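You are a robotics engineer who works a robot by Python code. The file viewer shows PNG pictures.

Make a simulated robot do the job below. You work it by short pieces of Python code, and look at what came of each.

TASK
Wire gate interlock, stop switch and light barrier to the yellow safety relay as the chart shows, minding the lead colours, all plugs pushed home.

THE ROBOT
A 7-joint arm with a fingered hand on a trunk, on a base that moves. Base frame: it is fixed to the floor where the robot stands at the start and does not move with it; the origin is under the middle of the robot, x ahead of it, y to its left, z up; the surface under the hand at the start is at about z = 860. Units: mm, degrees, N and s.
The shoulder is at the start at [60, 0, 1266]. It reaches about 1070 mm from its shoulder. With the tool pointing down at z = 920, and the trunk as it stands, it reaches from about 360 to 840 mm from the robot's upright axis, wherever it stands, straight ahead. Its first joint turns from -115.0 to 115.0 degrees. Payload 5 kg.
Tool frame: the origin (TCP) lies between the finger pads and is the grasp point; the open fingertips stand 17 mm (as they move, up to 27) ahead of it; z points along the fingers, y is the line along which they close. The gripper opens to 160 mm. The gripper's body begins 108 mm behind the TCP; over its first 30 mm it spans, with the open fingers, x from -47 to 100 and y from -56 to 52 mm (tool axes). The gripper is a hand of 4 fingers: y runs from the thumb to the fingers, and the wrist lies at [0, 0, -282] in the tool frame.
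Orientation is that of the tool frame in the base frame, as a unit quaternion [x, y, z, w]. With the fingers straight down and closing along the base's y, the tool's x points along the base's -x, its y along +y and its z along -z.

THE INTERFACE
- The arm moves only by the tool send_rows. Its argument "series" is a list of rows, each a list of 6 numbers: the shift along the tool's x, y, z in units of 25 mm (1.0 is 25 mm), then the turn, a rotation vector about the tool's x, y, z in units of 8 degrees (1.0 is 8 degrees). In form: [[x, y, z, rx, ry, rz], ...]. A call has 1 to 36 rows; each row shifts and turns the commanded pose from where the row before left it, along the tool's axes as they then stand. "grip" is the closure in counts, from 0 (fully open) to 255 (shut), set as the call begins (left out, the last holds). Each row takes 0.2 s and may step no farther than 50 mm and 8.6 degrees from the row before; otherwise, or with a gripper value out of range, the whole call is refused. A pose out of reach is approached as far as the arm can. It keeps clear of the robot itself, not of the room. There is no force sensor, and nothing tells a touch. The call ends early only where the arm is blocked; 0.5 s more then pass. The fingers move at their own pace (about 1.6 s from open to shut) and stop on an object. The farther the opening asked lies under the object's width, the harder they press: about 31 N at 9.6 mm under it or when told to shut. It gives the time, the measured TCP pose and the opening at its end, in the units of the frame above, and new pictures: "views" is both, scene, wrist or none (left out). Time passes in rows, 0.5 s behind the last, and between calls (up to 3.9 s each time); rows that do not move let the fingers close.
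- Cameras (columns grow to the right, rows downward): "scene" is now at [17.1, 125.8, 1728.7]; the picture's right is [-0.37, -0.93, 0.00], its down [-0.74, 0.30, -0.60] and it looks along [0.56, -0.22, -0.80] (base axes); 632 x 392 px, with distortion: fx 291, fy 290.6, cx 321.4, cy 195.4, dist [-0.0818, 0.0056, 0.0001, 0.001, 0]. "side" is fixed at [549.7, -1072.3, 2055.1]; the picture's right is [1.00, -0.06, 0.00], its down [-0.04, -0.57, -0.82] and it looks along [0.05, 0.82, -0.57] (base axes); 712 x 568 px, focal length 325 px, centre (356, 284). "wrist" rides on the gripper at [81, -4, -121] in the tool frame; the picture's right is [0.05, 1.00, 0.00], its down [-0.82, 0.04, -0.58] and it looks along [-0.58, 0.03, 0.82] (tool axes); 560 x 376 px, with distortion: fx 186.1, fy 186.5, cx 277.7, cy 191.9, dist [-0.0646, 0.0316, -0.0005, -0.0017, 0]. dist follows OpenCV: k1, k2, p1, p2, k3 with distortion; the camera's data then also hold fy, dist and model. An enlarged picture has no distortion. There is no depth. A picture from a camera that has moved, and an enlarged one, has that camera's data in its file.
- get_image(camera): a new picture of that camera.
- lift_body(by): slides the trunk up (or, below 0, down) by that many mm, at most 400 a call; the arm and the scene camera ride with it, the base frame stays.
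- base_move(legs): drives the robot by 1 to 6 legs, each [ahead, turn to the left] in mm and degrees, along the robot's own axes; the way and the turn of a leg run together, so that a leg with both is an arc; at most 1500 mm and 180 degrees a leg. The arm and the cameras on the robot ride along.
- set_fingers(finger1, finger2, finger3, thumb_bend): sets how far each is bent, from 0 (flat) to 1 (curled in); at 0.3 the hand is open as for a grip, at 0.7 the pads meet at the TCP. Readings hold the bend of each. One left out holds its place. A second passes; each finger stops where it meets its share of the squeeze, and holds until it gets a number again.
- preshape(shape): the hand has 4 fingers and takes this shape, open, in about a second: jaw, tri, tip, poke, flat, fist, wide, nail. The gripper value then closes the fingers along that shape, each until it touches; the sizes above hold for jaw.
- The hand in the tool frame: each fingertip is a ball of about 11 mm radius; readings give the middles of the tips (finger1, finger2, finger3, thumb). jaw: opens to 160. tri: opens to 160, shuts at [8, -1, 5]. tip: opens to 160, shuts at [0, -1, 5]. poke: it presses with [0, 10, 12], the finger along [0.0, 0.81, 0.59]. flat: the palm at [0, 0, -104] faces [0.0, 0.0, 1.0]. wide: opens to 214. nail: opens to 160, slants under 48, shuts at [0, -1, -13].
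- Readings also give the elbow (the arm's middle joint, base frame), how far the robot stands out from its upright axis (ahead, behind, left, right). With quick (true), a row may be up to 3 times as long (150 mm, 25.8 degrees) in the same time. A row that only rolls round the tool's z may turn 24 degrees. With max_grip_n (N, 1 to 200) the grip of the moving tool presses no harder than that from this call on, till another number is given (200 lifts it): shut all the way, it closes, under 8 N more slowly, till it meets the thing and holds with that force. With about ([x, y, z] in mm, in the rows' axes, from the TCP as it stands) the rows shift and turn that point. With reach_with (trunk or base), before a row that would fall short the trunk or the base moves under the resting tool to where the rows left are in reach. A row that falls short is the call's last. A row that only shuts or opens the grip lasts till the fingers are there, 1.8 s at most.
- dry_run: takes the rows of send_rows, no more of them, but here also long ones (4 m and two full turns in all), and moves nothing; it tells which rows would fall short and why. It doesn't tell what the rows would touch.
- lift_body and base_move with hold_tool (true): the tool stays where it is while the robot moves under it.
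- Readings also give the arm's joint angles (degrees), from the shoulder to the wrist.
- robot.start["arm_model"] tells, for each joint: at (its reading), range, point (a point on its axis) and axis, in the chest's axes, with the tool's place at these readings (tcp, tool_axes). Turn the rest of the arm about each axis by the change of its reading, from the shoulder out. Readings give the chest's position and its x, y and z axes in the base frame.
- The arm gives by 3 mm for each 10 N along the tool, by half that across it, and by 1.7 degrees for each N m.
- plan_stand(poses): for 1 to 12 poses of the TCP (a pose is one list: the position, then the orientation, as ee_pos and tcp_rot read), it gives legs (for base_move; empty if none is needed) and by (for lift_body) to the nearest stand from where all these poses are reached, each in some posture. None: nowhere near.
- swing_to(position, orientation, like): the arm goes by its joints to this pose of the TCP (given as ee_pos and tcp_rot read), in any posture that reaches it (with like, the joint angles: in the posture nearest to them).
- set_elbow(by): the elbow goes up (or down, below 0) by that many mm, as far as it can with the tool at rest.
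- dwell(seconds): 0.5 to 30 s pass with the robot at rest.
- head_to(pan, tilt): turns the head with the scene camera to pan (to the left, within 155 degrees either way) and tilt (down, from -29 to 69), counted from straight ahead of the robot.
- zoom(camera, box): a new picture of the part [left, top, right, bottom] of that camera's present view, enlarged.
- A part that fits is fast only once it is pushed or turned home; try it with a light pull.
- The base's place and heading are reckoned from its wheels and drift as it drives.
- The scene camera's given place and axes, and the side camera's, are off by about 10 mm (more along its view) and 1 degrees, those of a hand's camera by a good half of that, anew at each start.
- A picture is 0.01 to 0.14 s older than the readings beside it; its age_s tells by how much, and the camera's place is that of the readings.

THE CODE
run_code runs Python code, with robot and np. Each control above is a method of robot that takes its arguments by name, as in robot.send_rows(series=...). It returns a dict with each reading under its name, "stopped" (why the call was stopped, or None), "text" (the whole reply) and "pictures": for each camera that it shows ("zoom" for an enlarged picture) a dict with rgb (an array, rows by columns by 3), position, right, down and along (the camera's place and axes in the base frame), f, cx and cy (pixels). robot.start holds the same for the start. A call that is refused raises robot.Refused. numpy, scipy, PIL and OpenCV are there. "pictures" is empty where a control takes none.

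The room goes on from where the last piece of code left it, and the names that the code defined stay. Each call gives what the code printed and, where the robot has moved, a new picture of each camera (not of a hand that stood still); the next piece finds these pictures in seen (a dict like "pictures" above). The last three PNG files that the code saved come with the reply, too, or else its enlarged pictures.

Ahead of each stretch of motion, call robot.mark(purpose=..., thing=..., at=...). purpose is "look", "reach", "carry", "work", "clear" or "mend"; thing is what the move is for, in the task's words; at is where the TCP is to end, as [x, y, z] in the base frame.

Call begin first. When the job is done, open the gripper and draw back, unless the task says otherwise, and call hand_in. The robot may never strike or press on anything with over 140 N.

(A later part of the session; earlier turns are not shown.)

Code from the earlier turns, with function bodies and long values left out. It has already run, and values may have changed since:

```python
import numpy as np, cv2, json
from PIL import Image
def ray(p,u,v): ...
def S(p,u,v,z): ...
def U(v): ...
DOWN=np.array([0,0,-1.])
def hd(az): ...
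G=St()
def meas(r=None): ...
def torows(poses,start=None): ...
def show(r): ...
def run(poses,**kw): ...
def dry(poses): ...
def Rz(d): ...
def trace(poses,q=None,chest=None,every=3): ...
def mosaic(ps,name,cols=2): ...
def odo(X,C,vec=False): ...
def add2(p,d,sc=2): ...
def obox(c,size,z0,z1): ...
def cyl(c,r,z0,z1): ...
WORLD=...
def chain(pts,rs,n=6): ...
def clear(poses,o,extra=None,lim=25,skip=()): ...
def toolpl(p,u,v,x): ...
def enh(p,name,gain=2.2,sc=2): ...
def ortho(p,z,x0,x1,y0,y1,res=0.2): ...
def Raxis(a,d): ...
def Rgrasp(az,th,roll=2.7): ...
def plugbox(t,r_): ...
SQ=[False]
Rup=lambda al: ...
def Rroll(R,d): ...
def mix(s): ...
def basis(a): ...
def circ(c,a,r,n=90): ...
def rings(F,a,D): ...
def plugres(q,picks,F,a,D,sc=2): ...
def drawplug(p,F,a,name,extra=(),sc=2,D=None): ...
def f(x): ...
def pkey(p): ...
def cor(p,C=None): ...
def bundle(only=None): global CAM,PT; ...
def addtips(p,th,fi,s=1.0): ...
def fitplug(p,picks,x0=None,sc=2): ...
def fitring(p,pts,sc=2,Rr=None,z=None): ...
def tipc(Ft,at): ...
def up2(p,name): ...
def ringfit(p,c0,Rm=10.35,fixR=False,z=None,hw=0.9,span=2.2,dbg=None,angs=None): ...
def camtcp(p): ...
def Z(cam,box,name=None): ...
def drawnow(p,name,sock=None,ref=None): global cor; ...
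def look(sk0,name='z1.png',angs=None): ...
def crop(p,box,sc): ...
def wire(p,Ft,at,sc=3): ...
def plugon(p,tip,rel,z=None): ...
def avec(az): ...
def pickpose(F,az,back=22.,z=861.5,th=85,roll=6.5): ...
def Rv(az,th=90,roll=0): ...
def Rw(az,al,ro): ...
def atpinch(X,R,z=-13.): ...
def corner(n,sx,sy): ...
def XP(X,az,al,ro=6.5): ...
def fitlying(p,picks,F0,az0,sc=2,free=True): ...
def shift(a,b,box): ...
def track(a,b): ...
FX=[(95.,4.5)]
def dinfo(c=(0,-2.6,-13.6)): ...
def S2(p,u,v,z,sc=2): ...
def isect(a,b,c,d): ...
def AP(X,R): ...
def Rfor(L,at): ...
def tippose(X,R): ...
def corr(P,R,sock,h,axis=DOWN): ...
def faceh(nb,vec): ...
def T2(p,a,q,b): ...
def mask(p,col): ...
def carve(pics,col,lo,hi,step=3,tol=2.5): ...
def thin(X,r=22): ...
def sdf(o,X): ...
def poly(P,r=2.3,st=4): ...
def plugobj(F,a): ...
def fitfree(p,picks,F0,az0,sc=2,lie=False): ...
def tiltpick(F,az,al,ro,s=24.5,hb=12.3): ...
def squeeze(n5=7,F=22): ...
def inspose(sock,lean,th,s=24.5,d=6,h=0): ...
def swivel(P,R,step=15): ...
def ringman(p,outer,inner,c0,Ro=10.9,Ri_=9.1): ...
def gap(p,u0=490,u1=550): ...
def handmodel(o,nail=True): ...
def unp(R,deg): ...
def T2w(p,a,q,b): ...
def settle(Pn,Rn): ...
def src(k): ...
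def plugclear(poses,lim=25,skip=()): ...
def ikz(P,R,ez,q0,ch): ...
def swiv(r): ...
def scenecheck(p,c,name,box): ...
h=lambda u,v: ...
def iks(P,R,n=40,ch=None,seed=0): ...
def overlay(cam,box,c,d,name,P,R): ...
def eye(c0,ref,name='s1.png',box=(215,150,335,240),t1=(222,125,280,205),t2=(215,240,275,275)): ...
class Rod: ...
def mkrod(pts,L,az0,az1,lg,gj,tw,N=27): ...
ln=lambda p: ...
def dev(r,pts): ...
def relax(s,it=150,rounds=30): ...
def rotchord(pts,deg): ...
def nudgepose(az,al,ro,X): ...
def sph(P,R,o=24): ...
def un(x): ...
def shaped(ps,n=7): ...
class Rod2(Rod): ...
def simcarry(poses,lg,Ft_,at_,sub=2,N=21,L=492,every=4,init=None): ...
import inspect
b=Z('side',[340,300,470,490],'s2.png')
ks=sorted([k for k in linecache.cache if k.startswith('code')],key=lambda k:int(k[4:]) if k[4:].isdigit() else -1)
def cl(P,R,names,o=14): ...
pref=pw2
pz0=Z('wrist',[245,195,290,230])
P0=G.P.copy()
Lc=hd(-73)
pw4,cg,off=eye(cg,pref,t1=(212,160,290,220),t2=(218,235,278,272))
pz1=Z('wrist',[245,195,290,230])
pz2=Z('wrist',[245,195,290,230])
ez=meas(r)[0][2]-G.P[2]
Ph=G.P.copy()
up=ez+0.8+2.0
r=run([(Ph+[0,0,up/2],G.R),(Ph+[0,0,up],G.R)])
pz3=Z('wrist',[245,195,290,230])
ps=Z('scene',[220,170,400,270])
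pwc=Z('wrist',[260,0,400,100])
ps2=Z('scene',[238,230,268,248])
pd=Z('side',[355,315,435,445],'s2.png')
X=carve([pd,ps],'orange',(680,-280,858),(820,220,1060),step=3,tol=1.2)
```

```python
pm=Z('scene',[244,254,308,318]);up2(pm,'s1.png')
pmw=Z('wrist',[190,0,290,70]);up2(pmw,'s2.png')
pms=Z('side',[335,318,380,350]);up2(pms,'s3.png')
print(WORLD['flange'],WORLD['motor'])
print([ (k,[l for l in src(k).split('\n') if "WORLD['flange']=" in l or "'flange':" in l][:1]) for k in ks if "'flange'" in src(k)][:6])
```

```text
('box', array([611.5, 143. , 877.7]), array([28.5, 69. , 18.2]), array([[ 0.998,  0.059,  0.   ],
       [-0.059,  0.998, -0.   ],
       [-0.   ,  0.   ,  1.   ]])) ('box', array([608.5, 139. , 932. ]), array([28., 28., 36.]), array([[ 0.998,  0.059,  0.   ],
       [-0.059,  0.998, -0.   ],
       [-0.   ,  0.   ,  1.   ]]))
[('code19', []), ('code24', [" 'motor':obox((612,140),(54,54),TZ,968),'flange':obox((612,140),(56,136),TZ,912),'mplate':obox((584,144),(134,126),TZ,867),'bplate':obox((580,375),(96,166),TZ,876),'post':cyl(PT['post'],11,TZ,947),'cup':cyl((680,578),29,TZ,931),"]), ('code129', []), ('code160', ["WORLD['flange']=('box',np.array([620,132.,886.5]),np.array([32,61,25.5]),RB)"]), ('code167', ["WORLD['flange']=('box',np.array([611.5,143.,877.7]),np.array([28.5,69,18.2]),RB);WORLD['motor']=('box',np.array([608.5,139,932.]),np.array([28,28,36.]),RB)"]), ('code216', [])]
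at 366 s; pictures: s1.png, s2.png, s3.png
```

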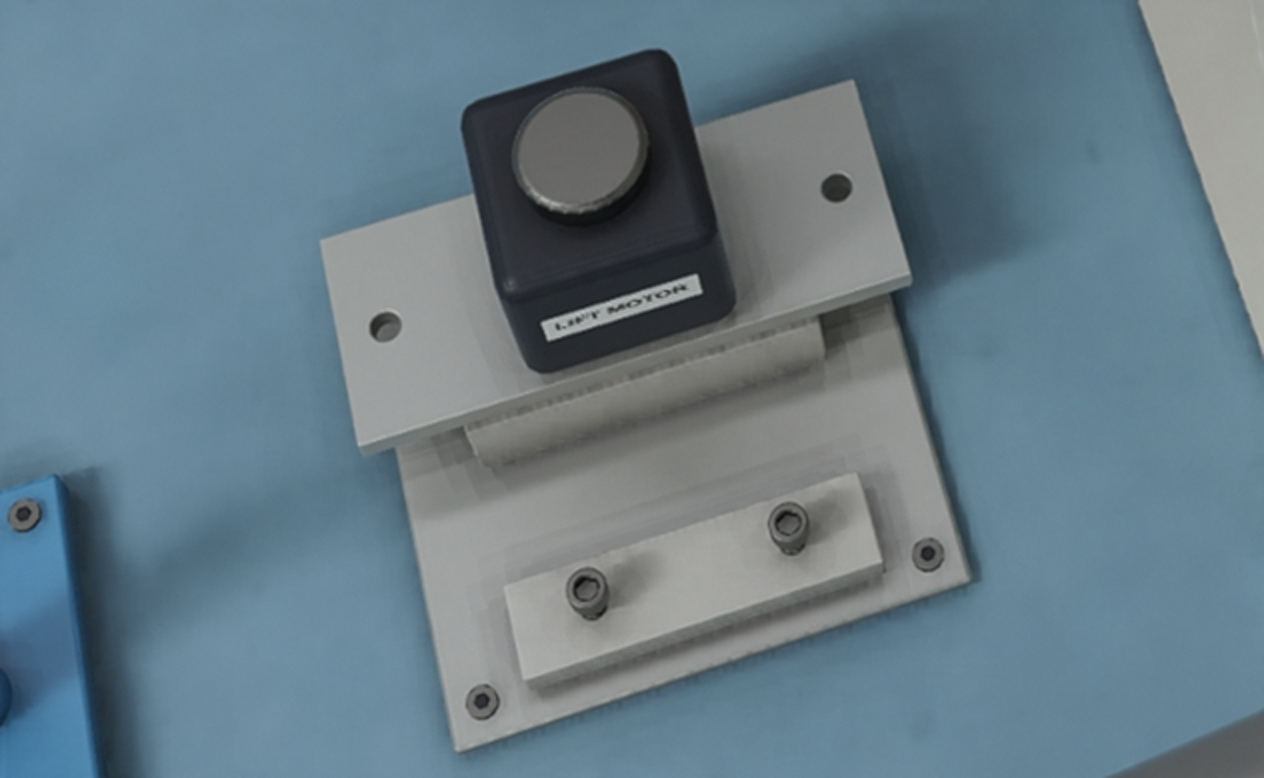

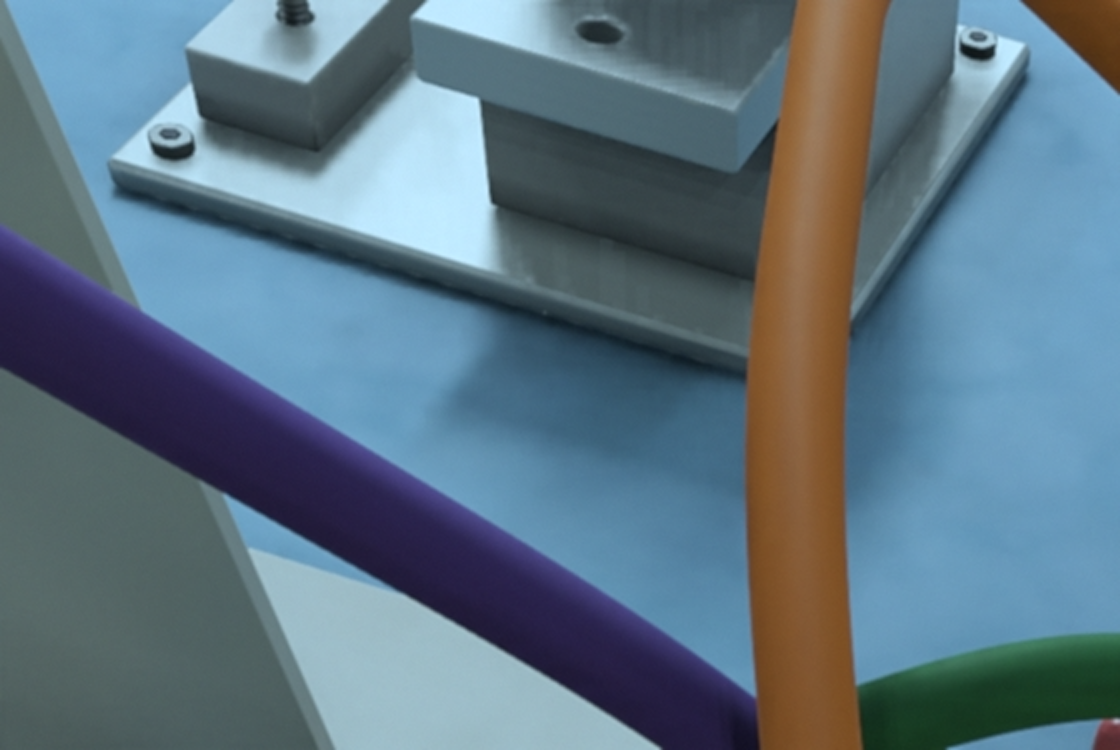

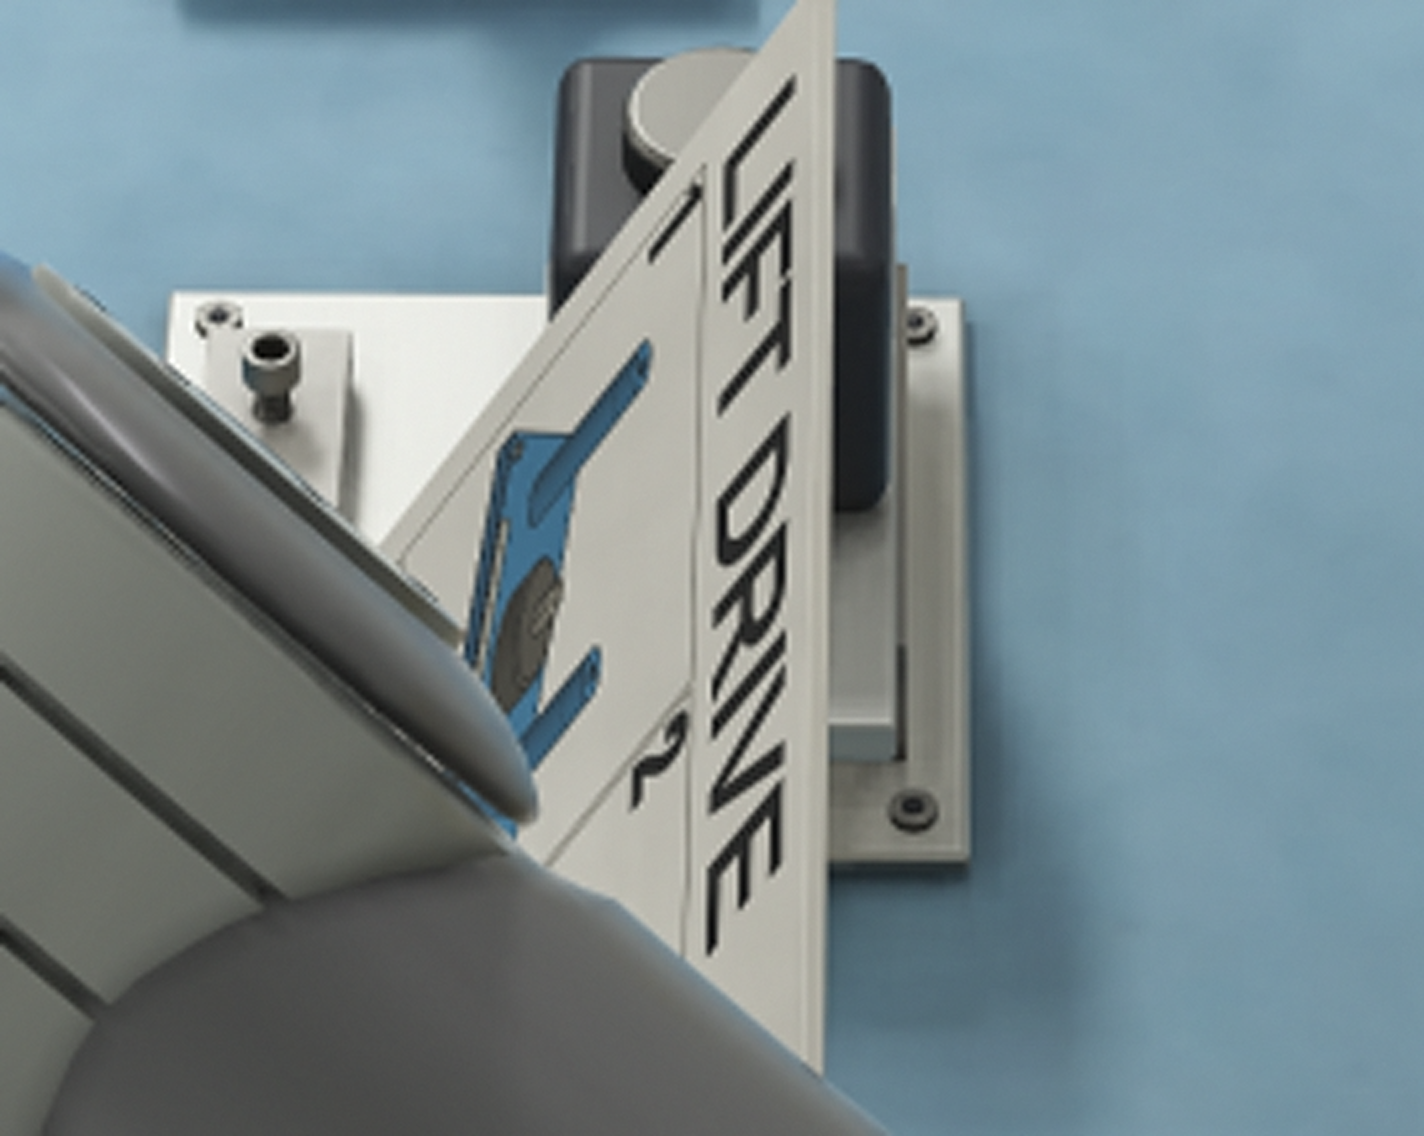

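```python
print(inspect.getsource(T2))
def tri(*obs):
    A=np.zeros((3,3));b=np.zeros(3);L=[]
    for p,u,v in obs:
        o,d=ray(cor(p),*h(u,v));M=np.eye(3)-np.outer(d,d);A+=M;b+=M@o;L.append((o,d))
    X=np.linalg.solve(A,b);return X.round(1).tolist(),[round(float(np.linalg.norm(np.cross(X-o,d))),1) for o,d in L]
print('flange back right top',tri((pm,853,80),(pmw,738,110),(pms,893,724)))
print('scene+side',tri((pm,853,80),(pms,893,724)),'scene+wrist',tri((pm,853,80),(pmw,738,110)))
print('flange front right top',tri((pm,911,275),(pmw,412,17)))
for z in(894,896,898): print(z,S(pm,*h(853,80),z).round(1),S(pm,*h(320,240),z).round(1))
po=Z('side',[372,318,396,342]);print(po['rgb'].shape);up2(po,'s1.png')
SQ[0]=False
for az,ro in((88.3,7.5),(88.3,10),(88.3,13)):
    Pn,Rn=pickpose(np.array([779.3,191.3,867.5]),az,back=23.5,z=857.0+1.5,th=87,roll=ro);print(az,ro,end=' ');clear([(Pn,Rn)],24,lim=20)
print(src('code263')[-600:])
```

```text
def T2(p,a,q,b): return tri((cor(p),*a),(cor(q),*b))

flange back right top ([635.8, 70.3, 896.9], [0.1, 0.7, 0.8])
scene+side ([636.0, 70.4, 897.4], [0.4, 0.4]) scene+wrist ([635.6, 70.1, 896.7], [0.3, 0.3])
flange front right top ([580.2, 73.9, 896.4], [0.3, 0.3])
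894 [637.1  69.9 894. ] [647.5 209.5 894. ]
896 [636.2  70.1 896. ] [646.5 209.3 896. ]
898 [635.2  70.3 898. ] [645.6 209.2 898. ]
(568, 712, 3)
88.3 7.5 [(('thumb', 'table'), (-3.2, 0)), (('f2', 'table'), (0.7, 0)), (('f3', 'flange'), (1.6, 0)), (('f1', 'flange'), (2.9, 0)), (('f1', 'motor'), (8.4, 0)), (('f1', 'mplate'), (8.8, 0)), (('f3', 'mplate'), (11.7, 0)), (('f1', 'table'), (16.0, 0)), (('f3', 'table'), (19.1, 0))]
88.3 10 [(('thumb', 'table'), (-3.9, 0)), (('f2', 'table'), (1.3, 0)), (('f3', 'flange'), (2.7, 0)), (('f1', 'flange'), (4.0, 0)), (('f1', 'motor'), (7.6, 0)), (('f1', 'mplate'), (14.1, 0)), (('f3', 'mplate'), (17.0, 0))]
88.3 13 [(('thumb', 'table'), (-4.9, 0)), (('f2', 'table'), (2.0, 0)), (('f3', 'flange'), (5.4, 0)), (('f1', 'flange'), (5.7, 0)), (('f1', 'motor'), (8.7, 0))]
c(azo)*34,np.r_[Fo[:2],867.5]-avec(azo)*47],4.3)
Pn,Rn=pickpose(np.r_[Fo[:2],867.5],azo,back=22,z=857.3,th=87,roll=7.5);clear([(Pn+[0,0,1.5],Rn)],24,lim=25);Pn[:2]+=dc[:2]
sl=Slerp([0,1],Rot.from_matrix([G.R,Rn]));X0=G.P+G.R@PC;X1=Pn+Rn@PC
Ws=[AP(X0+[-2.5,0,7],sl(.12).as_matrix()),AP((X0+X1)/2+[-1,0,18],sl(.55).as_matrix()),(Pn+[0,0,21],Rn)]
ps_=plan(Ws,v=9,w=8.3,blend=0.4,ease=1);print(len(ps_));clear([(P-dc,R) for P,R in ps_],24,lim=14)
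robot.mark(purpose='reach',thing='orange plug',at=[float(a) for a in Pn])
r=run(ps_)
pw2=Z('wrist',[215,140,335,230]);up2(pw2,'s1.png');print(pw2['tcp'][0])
at 366 s; pictures: s1.png
```

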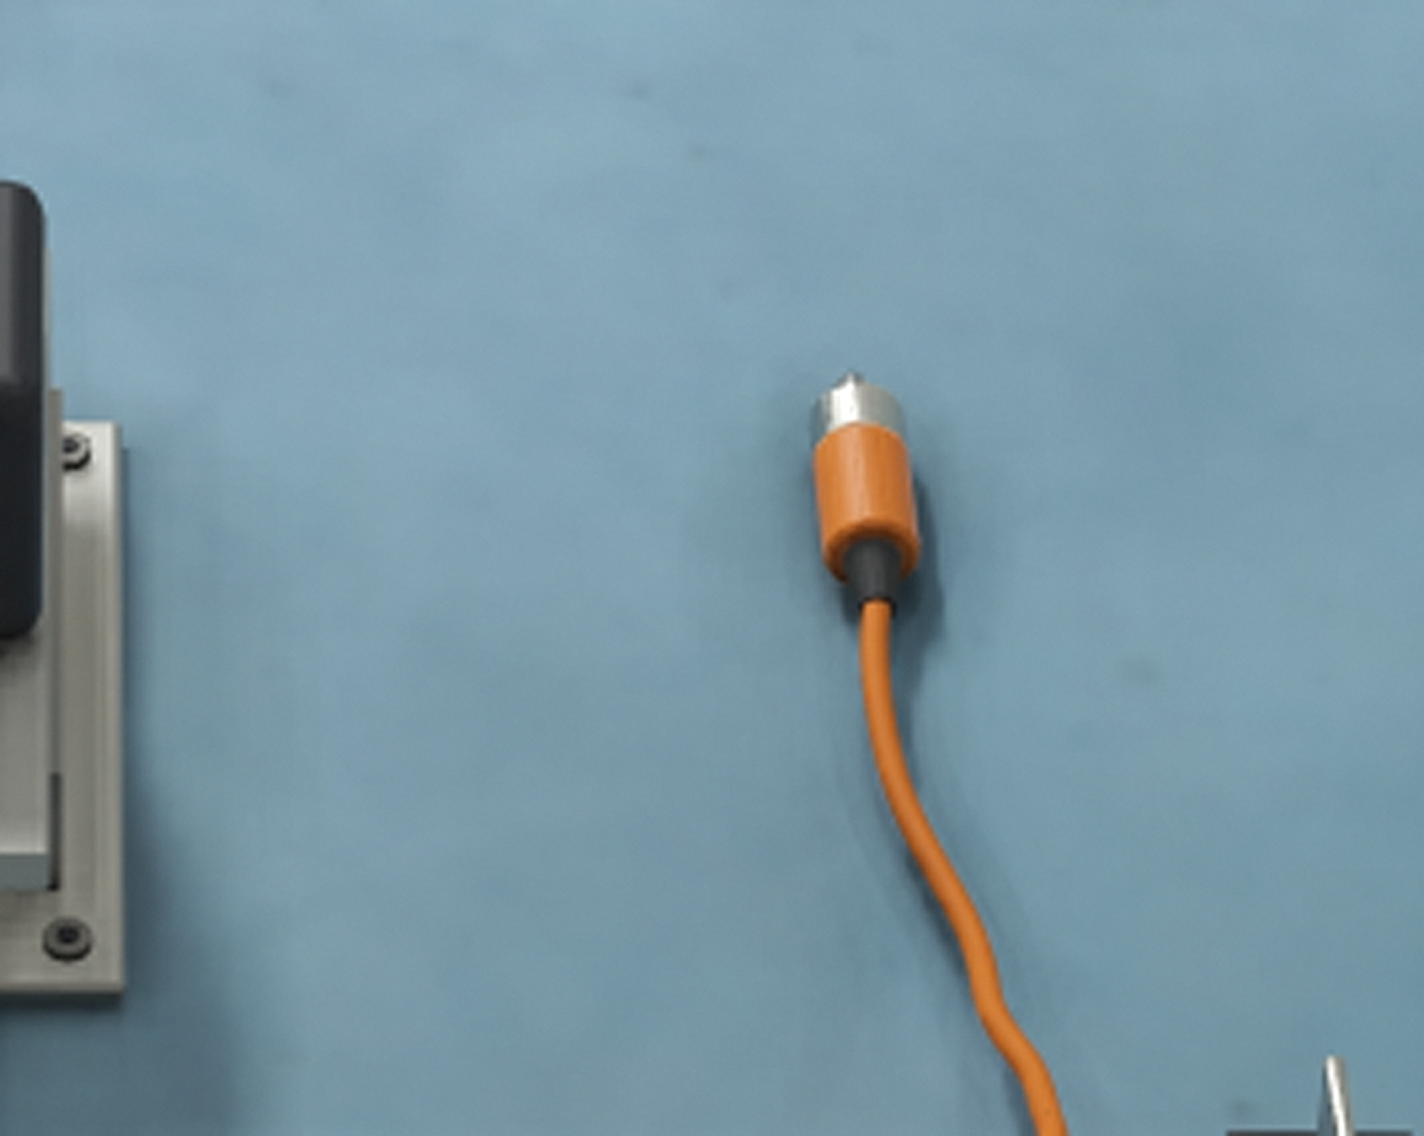

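```python
tri3=tri
def T2(p,a,q,b): return tri3((p,a[0]*2+.5,a[1]*2+.5),(q,b[0]*2+.5,b[1]*2+.5))
cb,sb=np.cos(np.radians(-4.2)),np.sin(np.radians(-4.2));RF=np.array([[cb,-sb,0],[sb,cb,0],[0,0,1]])
WORLD['flange']=('box',np.array([613.0,141.8,878.2]),np.array([28,70,18.8]),RF)
WORLD['plugC']=plugobj(np.array([744.3,-260.8,906.3]),DOWN)
WORLD['ocab']=poly([(744,-261,940),(744,-259,966),(742,-244,982),(733,-212,993),(724,-175,997),(720,-135,990),(724,-100,977),(739,-81,963),(753,-68,950),(775,-35,925),(780,-15,910),(782,16,892),(780,50,878),(777,96,865),(777,146,866)],4)
Rs=np.array([760.6,-38.2,905.7])
SQ[0]=True;FX[0]=(95,4.5)
for th in(87,80,72):
    for a in(80,90,96,102,108,114):
        print(th,a,end=' ');clear([inspose(Rs,a,th,s=23.5,d=4)],14,lim=16,skip=('ocab',))
```

```text
87 80 [(('thumb', 'keyblock'), (-11.2, 0)), (('thumb', 'key'), (-9.5, 0)), (('block', 'table'), (10.6, 0)), (('thumb', 'redbox'), (11.5, 0)), (('f2', 'redbox'), (12.0, 0))]
87 90 [(('thumb', 'keyblock'), (-11.2, 0)), (('thumb', 'key'), (-4.6, 0)), (('block', 'table'), (10.6, 0)), (('thumb', 'redbox'), (11.5, 0)), (('f2', 'redbox'), (12.1, 0))]
87 96 [(('thumb', 'keyblock'), (-10.8, 0)), (('thumb', 'key'), (-0.2, 0)), (('block', 'table'), (10.6, 0)), (('thumb', 'redbox'), (11.5, 0)), (('f3', 'rib-75_'), (11.9, 0)), (('f2', 'redbox'), (12.2, 0))]
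87 102 [(('thumb', 'keyblock'), (-8.3, 0)), (('thumb', 'key'), (4.6, 0)), (('f3', 'rib-75_'), (6.7, 0)), (('block', 'table'), (10.6, 0)), (('thumb', 'redbox'), (11.5, 0)), (('f2', 'redbox'), (12.2, 0))]
87 108 [(('thumb', 'keyblock'), (-4.3, 0)), (('f3', 'rib-75_'), (7.2, 0)), (('thumb', 'key'), (9.4, 0)), (('block', 'table'), (10.6, 0)), (('thumb', 'redbox'), (11.6, 0)), (('f2', 'redbox'), (12.2, 0)), (('wrist', 'flange'), (14.3, 0))]
87 114 [(('wrist', 'flange'), (-1.9, 0)), (('wrist', 'motor'), (-1.1, 0)), (('thumb', 'keyblock'), (-0.1, 0)), (('f3', 'rib-75_'), (8.2, 0)), (('block', 'table'), (10.6, 0)), (('thumb', 'redbox'), (11.7, 0)), (('f2', 'redbox'), (12.2, 0)), (('thumb', 'key'), (14.3, 0))]
80 80 [(('thumb', 'keyblock'), (-10.0, 0)), (('thumb', 'key'), (-9.7, 0)), (('thumb', 'redbox'), (12.0, 0)), (('f2', 'redbox'), (12.8, 0))]
80 90 [(('thumb', 'keyblock'), (-10.0, 0)), (('thumb', 'key'), (-4.7, 0)), (('thumb', 'redbox'), (12.0, 0)), (('f2', 'redbox'), (12.8, 0))]
80 96 [(('thumb', 'keyblock'), (-9.7, 0)), (('thumb', 'key'), (-0.4, 0)), (('thumb', 'redbox'), (12.0, 0)), (('f2', 'redbox'), (12.8, 0)), (('f3', 'rib-75_'), (15.1, 0))]
80 102 [(('thumb', 'keyblock'), (-7.9, 0)), (('thumb', 'key'), (4.4, 0)), (('f3', 'rib-75_'), (8.5, 0)), (('thumb', 'redbox'), (12.0, 0)), (('f2', 'redbox'), (12.8, 0))]
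80 108 [(('thumb', 'keyblock'), (-4.2, 0)), (('f3', 'rib-75_'), (6.8, 0)), (('thumb', 'key'), (9.3, 0)), (('thumb', 'redbox'), (12.0, 0)), (('f2', 'redbox'), (12.8, 0))]
80 114 [(('wrist', 'motor'), (-2.0, 0)), (('thumb', 'keyblock'), (-0.0, 0)), (('f3', 'rib-75_'), (7.9, 0)), (('thumb', 'redbox'), (12.0, 0)), (('f2', 'redbox'), (12.8, 0)), (('thumb', 'key'), (14.2, 0))]
72 80 [(('thumb', 'key'), (-10.4, 0)), (('thumb', 'keyblock'), (-8.7, 0)), (('thumb', 'redbox'), (12.1, 0)), (('f2', 'redbox'), (12.7, 0))]
72 90 [(('thumb', 'keyblock'), (-8.7, 0)), (('thumb', 'key'), (-5.0, 0)), (('thumb', 'redbox'), (12.1, 0)), (('f2', 'redbox'), (12.7, 0))]
72 96 [(('thumb', 'keyblock'), (-8.5, 0)), (('thumb', 'key'), (-0.7, 0)), (('thumb', 'redbox'), (12.1, 0)), (('f2', 'redbox'), (12.7, 0))]
72 102 [(('thumb', 'keyblock'), (-7.2, 0)), (('thumb', 'key'), (4.1, 0)), (('f3', 'rib-75_'), (11.3, 0)), (('thumb', 'redbox'), (12.1, 0)), (('f2', 'redbox'), (12.7, 0))]
72 108 [(('thumb', 'keyblock'), (-3.9, 0)), (('f3', 'rib-75_'), (7.0, 0)), (('thumb', 'key'), (8.9, 0)), (('thumb', 'redbox'), (12.1, 0)), (('f2', 'redbox'), (12.7, 0))]
72 114 [(('thumb', 'keyblock'), (0.0, 0)), (('f3', 'rib-75_'), (7.6, 0)), (('wrist', 'motor'), (10.4, 0)), (('thumb', 'redbox'), (12.1, 0)), (('f2', 'redbox'), (12.7, 0)), (('thumb', 'key'), (13.8, 0))]
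at 366 s; pictures: none, as the robot has not moved
```

```python
H=handmodel(14);print({k:[(np.round(c,0).tolist(),round(float(r_),1)) for c,r_ in v[::max(1,len(v)//7)]] for k,v in H.items()})
print({k:(WORLD[k][0],np.round(WORLD[k][1],0).tolist(),np.round(WORLD[k][2],0).tolist()) for k in WORLD if k.startswith('rib-75') or k=='card'})
for th in(76,70,64,58):
    for a in(114,120,126,132):
        print(th,a,end=' ');clear([inspose(Rs,a,th,s=23.5,d=3.5)],14,lim=20,skip=('ocab','redbox'))
FX[0]=(103,0);Cl=np.array([728.5,-10.5,905.6])
for az in(95,105,115,125,135):
    for s in(3,-4):
        print(az,s,end=' ');clear([AP(Cl+avec(az+180)*s+[0,0,10.5],Rw(az,23,11))],14,lim=16,skip=('ocab',))
```

```text
{'f2': [([0.0, 18.0, -12.0], 11.0), ([0.0, 28.0, -17.0], 11.8), ([0.0, 38.0, -22.0], 12.6), ([0.0, 44.0, -24.0], 13.0), ([0.0, 51.0, -39.0], 13.6), ([0.0, 59.0, -54.0], 14.2), ([0.0, 63.0, -62.0], 14.5), ([0.0, 53.0, -80.0], 14.7), ([0.0, 43.0, -97.0], 14.9), ([-4.0, 10.0, -2.0], 1.5)], 'thumb': [([0.0, -20.0, -14.0], 12.0), ([0.0, -30.0, -18.0], 12.4), ([0.0, -40.0, -23.0], 12.8), ([0.0, -46.0, -25.0], 13.0), ([0.0, -52.0, -40.0], 13.6), ([0.0, -59.0, -55.0], 14.2), ([0.0, -63.0, -63.0], 14.5), ([0.0, -53.0, -80.0], 14.7), ([0.0, -43.0, -97.0], 14.9), ([-4.0, -10.0, -2.0], 1.5)], 'f1': [([30.0, 95.0, 4.0], 11.5), ([30.0, 94.0, -6.0], 11.9), ([30.0, 93.0, -17.0], 12.3), ([30.0, 92.0, -22.0], 12.5), ([30.0, 83.0, -38.0], 12.7), ([30.0, 74.0, -54.0], 12.9), ([30.0, 70.0, -62.0], 13.0), ([30.0, 57.0, -80.0], 13.4), ([30.0, 44.0, -99.0], 13.8)], 'f3': [([-30.0, 95.0, 4.0], 11.5), ([-30.0, 94.0, -6.0], 11.9), ([-30.0, 93.0, -17.0], 12.3), ([-30.0, 92.0, -22.0], 12.5), ([-30.0, 83.0, -38.0], 12.7), ([-30.0, 74.0, -54.0], 12.9), ([-30.0, 70.0, -62.0], 13.0), ([-30.0, 57.0, -80.0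], 13.4), ([-30.0, 44.0, -99.0], 13.8)], 'palm': [([0.0, -8.0, -138.0], 48.0), ([0.0, 0.0, -138.0], 48.0), ([0.0, 5.0, -138.0], 48.0), ([-30.0, 33.0, -122.0], 20.0), ([0.0, 33.0, -122.0], 20.0), ([30.0, 33.0, -122.0], 20.0)], 'block': [([-60.0, -14.0, -124.0], 5.0), ([-60.0, -14.0, -140.0], 5.0), ([-60.0, -14.0, -156.0], 5.0), ([-60.0, 0.0, -124.0], 5.0), ([-60.0, 0.0, -140.0], 5.0), ([-60.0, 0.0, -156.0], 5.0), ([-60.0, 14.0, -124.0], 5.0), ([-60.0, 14.0, -140.0], 5.0), ([-60.0, 14.0, -156.0], 5.0)], 'cam': [([97.0, -9.0, -120.0], 4.0), ([79.0, -9.0, -124.0], 4.0), ([101.0, -9.0, -145.0], 4.0), ([88.0, -9.0, -156.0], 4.0), ([70.0, -9.0, -136.0], 4.0), ([55.0, -9.0, -140.0], 4.0), ([97.0, 7.0, -120.0], 4.0), ([79.0, 7.0, -124.0], 4.0), ([101.0, 7.0, -145.0], 4.0), ([88.0, 7.0, -156.0], 4.0), ([70.0, 7.0, -136.0], 4.0), ([55.0, 7.0, -140.0], 4.0)], 'wrist': [([0.0, 0.0, -170.0], 32.0), ([0.0, 0.0, -185.0], 32.3), ([0.0, 0.0, -200.0], 32.7), ([0.0, 0.0, -215.0], 33.0), ([0.0, 0.0, -215.0], 33.0), ([0.0, 0.0, -225.0], 36.0), ([0.0, 0.0, -235.0], 39.0), ([0.0, 0.0, -245.0], 42.0), ([0.0, 0.0, -245.0], 42.0), ([0.0, 0.0, -258.0], 45.3), ([0.0, 0.0, -272.0], 48.7), ([0.0, 0.0, -285.0], 52.0)]}
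{'card': ('box', [530.0, -215.0, 998.0], [149.0, 210.0, 4.0]), 'rib-75_0': ('box', [601.0, -75.0, 879.0], [50.0, 4.0, 18.0]), 'rib-75_1': ('box', [590.0, -75.0, 897.0], [50.0, 4.0, 36.0]), 'rib-75_2': ('box', [579.0, -75.0, 915.0], [50.0, 4.0, 54.0]), 'rib-75_3': ('box', [568.0, -75.0, 933.0], [50.0, 4.0, 72.0]), 'rib-75_4': ('box', [592.0, -75.0, 951.0], [15.0, 4.0, 90.0]), 'rib-75_5': ('box', [581.0, -75.0, 969.0], [15.0, 4.0, 108.0])}
76 114 [(('thumb', 'keyblock'), (-0.4, 0)), (('wrist', 'motor'), (1.6, 0)), (('f3', 'rib-75_'), (7.7, 0)), (('thumb', 'key'), (13.5, 0))]
76 120 [(('wrist', 'motor'), (-18.4, 0)), (('thumb', 'keyblock'), (3.7, 0)), (('f3', 'rib-75_'), (7.9, 0)), (('thumb', 'key'), (17.8, 0))]
76 126 [(('wrist', 'motor'), (-24.9, 0)), (('thumb', 'keyblock'), (7.5, 0)), (('f3', 'rib-75_'), (8.3, 0))]
76 132 [(('wrist', 'motor'), (-25.0, 0)), (('thumb', 'keyblock'), (11.2, 0)), (('f3', 'rib-75_'), (11.3, 0)), (('block', 'flange'), (12.0, 0))]
70 114 [(('thumb', 'keyblock'), (-0.4, 0)), (('f3', 'rib-75_'), (7.5, 0)), (('thumb', 'key'), (13.2, 0)), (('wrist', 'motor'), (15.9, 0))]
70 120 [(('wrist', 'motor'), (2.8, 0)), (('thumb', 'keyblock'), (3.7, 0)), (('f3', 'rib-75_'), (7.8, 0)), (('thumb', 'key'), (17.6, 0))]
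70 126 [(('wrist', 'motor'), (-1.4, 0)), (('thumb', 'keyblock'), (7.5, 0)), (('f3', 'rib-75_'), (7.8, 0))]
70 132 [(('wrist', 'motor'), (-3.1, 0)), (('f3', 'rib-75_'), (11.0, 0)), (('thumb', 'keyblock'), (11.1, 0))]
64 114 [(('thumb', 'keyblock'), (-0.4, 0)), (('f3', 'rib-75_'), (7.2, 0)), (('thumb', 'key'), (12.7, 0))]
64 120 [(('thumb', 'keyblock'), (3.6, 0)), (('f3', 'rib-75_'), (7.5, 0)), (('thumb', 'key'), (17.2, 0))]
64 126 [(('thumb', 'keyblock'), (7.3, 0)), (('f3', 'rib-75_'), (7.9, 0))]
64 132 [(('f3', 'rib-75_'), (10.4, 0)), (('thumb', 'keyblock'), (10.9, 0)), (('wrist', 'motor'), (16.1, 0))]
58 114 [(('thumb', 'keyblock'), (-0.4, 0)), (('f3', 'rib-75_'), (6.8, 0)), (('thumb', 'key'), (12.1, 0))]
58 120 [(('thumb', 'keyblock'), (3.4, 0)), (('f3', 'rib-75_'), (7.1, 0)), (('thumb', 'key'), (16.7, 0))]
58 126 [(('thumb', 'keyblock'), (7.2, 0)), (('f3', 'rib-75_'), (8.0, 0))]
58 132 [(('f3', 'rib-75_'), (10.1, 0)), (('thumb', 'keyblock'), (10.7, 0))]
95 3 [(('thumb', 'redbox'), (-4.1, 0)), (('thumb', 'key'), (-0.6, 0)), (('thumb', 'keyblock'), (0.6, 0)), (('f1', 'rib-75_'), (6.3, 0)), (('f2', 'redbox'), (12.7, 0)), (('cam', 'gcab'), (15.7, 0))]
95 -4 [(('thumb', 'redbox'), (-1.1, 0)), (('thumb', 'keyblock'), (2.7, 0)), (('thumb', 'key'), (3.1, 0)), (('f1', 'rib-75_'), (13.0, 0)), (('f2', 'redbox'), (13.9, 0))]
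105 3 [(('f1', 'rib-75_'), (-8.0, 0)), (('thumb', 'redbox'), (-3.3, 0)), (('thumb', 'keyblock'), (3.4, 0)), (('thumb', 'key'), (5.1, 0)), (('f2', 'redbox'), (11.9, 0))]
105 -4 [(('f1', 'rib-75_'), (-1.3, 0)), (('thumb', 'redbox'), (0.9, 0)), (('thumb', 'keyblock'), (8.6, 0)), (('thumb', 'key'), (10.9, 0)), (('f2', 'redbox'), (13.7, 0))]
115 3 [(('f1', 'rib-75_'), (-10.2, 0)), (('thumb', 'redbox'), (-1.7, 0)), (('f2', 'redbox'), (10.5, 0)), (('thumb', 'keyblock'), (11.7, 0)), (('thumb', 'key'), (14.0, 0))]
115 -4 [(('f1', 'rib-75_'), (-11.4, 0)), (('thumb', 'redbox'), (3.0, 0)), (('f2', 'redbox'), (13.2, 0))]
125 3 [(('thumb', 'redbox'), (0.2, 0)), (('f1', 'rib-75_'), (7.0, 0)), (('f2', 'redbox'), (8.8, 0)), (('f3', 'rib-75_'), (14.2, 0))]
125 -4 [(('f1', 'rib-75_'), (0.5, 0)), (('thumb', 'redbox'), (4.8, 0)), (('f2', 'redbox'), (12.2, 0))]
135 3 [(('f3', 'rib-75_'), (-0.1, 0)), (('thumb', 'redbox'), (2.3, 0)), (('f2', 'redbox'), (7.0, 0))]
135 -4 [(('f3', 'rib-75_'), (4.4, 0)), (('thumb', 'redbox'), (6.3, 0)), (('f2', 'redbox'), (10.8, 0)), (('f1', 'rib-75_'), (16.0, 0))]
at 366 s; pictures: none, as the robot has not moved
```

```python
pr1=Z('wrist',[100,0,280,140]);up2(pr1,'s1.png')
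pr2=Z('side',[345,345,415,385]);up2(pr2,'s2.png')
pr3=Z('scene',[290,194,335,228]);up2(pr3,'s3.png')
```

```text
at 366 s; pictures: s1.png, s2.png, s3.png
```

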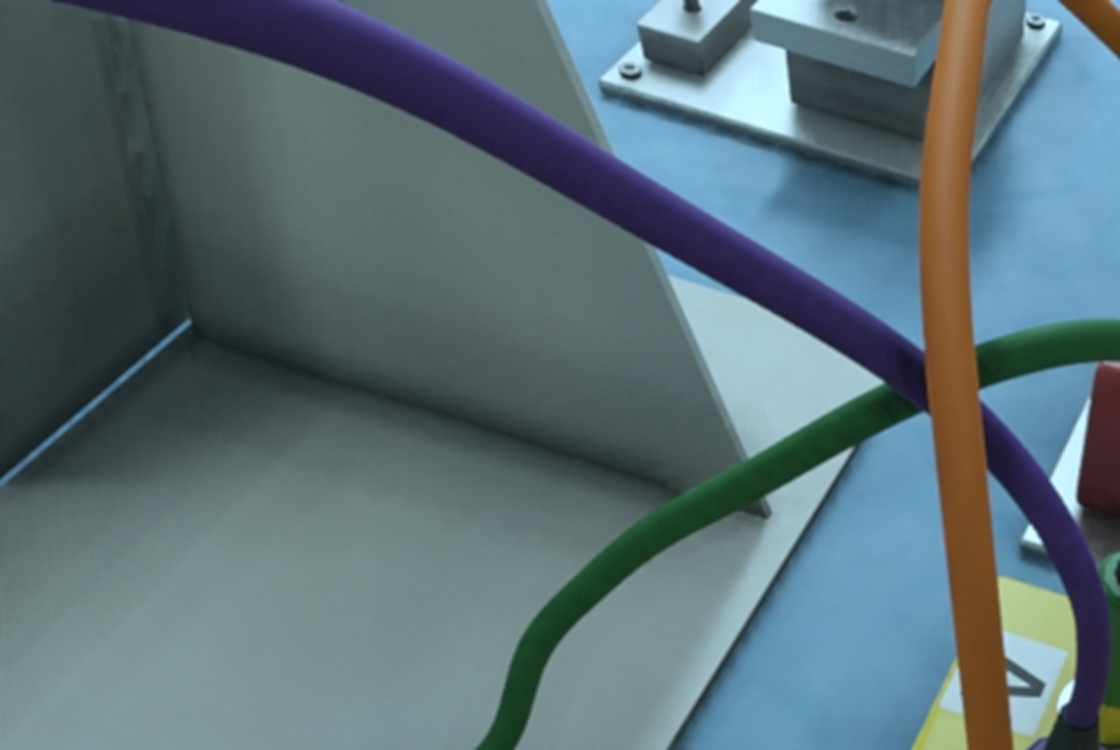

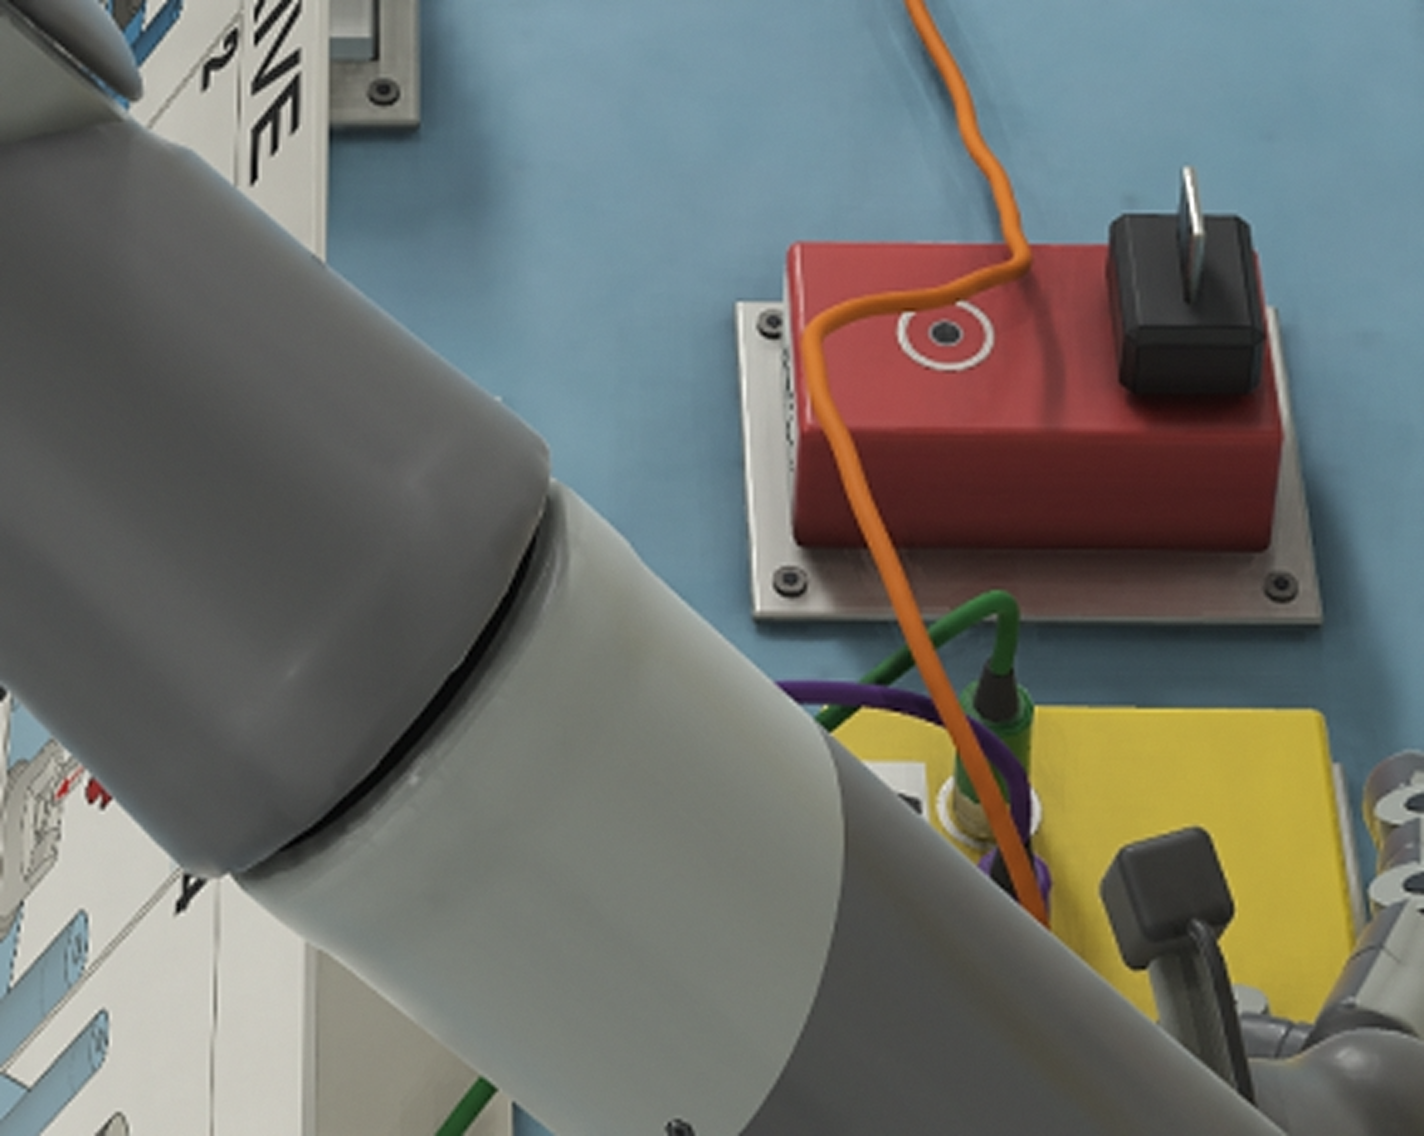

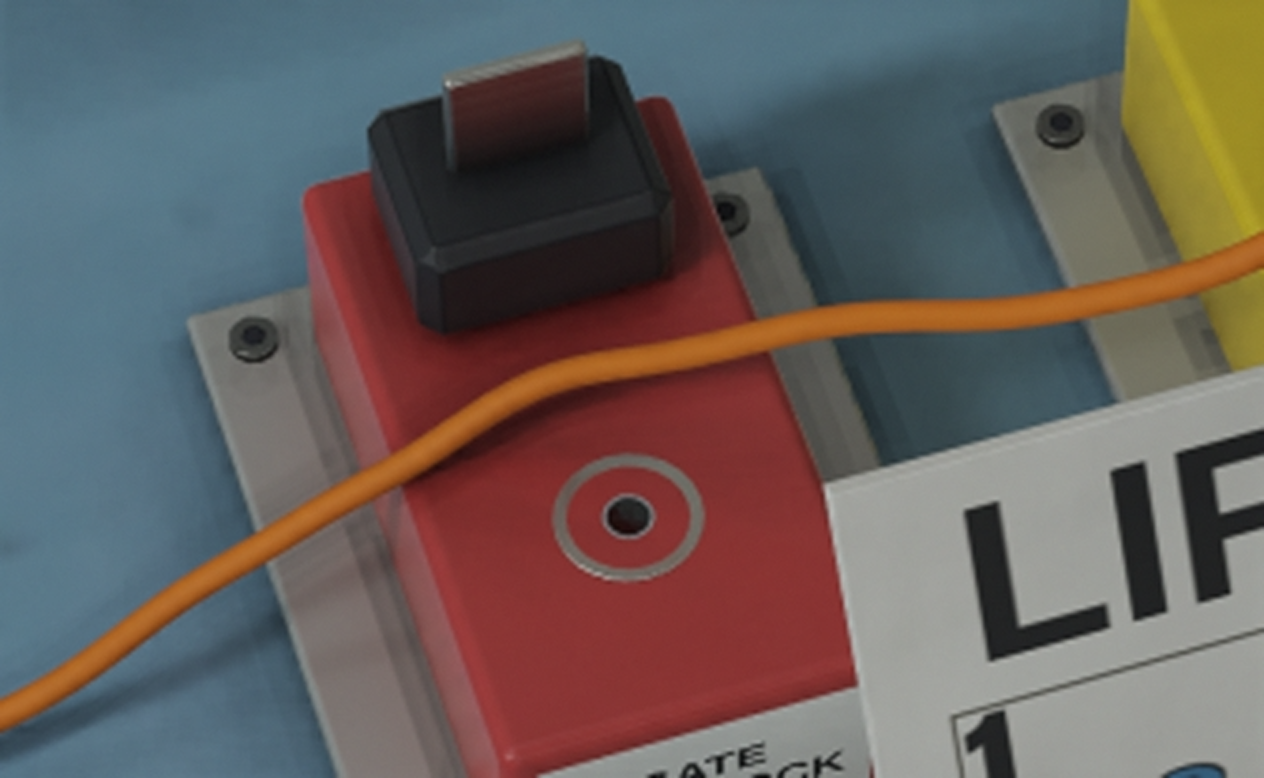

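```python
tip=S2(pr1,768,516,861.5);b0=S2(pr1,195,330,861.5);print('rib tip',tip,'rib base front',b0)
nrm=U(np.cross(tip-b0,[0,0,1]))
for uv in((700,375),(655,255),(608,160),(537,2)):
    o,d=ray(cor(pr1),*h(*uv));print(uv,(o+d*((tip-o)@nrm)/(d@nrm)).round(1))
print('socket scene',S(pr3,*h(628,517),905.7).round(1),'side',S(pr2,*h(945,333),905.7).round(1))
print('block front bottom scene',S(pr3,*h(420,326),905.7).round(1),S(pr3,*h(441,334),905.7).round(1),S(pr3,*h(663,279),905.7).round(1))
print('block side',S(pr2,*h(1121,385),905.7).round(1),S(pr2,*h(1137,395),905.7).round(1),S(pr2,*h(1247,396),905.7).round(1))
print('block top FR',tri3((pr3,657,192),(pr2,1130,326),(pwc,738,462)),'key top',tri3((pr3,584,43),(pr2,1199,234),(pwc,897,304)),tri3((pr3,446,76),(pr2,1187,168),(pwc,909,234)))
print('FL corner',S(pr3,*h(505,757),905.7).round(1),S(pr2,*h(790,243),905.7).round(1),S2(pwc,355,339,905.7).round(1), 'wrist socket',S2(pwc,488,466,905.7).round(1))
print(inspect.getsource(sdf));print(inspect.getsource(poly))
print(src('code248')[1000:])
```

```text
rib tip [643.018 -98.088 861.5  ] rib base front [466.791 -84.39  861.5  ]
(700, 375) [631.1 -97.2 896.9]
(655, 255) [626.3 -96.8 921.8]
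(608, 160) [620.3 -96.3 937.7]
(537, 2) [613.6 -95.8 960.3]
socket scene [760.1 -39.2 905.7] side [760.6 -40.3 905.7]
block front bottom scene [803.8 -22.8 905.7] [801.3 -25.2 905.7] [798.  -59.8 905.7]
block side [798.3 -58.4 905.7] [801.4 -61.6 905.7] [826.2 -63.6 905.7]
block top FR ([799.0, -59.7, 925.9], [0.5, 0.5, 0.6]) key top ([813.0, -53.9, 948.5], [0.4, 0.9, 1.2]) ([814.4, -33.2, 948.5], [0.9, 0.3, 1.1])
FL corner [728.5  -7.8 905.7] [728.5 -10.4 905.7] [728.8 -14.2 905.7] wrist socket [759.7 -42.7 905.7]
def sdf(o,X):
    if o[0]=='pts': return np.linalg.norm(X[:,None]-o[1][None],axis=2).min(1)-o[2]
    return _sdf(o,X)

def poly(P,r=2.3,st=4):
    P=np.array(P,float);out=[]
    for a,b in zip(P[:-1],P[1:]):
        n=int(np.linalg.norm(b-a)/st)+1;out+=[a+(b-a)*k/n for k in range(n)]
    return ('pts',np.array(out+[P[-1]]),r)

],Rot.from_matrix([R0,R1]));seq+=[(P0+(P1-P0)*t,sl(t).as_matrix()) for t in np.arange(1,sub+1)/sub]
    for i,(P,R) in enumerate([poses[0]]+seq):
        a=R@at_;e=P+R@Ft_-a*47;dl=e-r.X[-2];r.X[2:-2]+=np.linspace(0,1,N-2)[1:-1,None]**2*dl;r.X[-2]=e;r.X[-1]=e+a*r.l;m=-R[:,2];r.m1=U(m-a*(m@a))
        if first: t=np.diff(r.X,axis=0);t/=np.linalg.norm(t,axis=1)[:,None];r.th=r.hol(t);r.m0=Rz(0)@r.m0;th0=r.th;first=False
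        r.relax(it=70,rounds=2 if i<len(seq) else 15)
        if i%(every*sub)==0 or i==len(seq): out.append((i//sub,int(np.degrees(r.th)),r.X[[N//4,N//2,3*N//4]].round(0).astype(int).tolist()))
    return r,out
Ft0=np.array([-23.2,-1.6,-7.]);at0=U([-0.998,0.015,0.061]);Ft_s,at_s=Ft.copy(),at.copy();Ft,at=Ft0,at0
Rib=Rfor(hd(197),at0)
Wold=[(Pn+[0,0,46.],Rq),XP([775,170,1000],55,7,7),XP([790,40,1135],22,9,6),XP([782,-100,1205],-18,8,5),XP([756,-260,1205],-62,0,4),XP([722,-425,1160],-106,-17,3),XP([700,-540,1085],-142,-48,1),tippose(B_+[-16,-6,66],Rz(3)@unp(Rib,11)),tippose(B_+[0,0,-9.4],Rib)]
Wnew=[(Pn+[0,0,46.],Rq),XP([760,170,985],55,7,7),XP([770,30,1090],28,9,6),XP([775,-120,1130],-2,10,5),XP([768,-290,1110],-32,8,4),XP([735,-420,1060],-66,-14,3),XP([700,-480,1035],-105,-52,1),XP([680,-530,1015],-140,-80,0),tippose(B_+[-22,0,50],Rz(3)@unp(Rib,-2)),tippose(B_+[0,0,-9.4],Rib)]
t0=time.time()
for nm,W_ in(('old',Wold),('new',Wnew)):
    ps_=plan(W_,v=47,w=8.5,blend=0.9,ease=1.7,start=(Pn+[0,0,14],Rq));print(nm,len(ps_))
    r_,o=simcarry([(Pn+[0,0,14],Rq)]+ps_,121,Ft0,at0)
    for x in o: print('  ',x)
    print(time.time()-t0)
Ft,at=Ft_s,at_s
at 366 s; pictures: none, as the robot has not moved
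```

```python
print(type(b))
Image.fromarray(cv2.resize(b['rgb'][150:260,200:330],None,fx=8,fy=8,interpolation=cv2.INTER_CUBIC)).save('s1.png')
print(S(b,244,210,861.5),S(b,251,169,861.5),S(b,254,423,861.5),S(b,246,362,861.5))
print(S(b,315.5,160,905.7))
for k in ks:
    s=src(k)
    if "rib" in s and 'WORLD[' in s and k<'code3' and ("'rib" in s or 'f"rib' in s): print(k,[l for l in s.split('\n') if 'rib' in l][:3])
```

```text
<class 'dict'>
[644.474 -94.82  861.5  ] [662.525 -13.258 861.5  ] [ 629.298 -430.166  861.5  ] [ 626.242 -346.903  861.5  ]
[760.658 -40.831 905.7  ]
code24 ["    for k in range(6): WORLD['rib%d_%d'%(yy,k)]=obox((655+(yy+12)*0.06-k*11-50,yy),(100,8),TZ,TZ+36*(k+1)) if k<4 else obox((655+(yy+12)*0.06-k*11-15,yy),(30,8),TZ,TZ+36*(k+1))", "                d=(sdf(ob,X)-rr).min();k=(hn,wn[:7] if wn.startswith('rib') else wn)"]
at 366 s; pictures: s1.png
```

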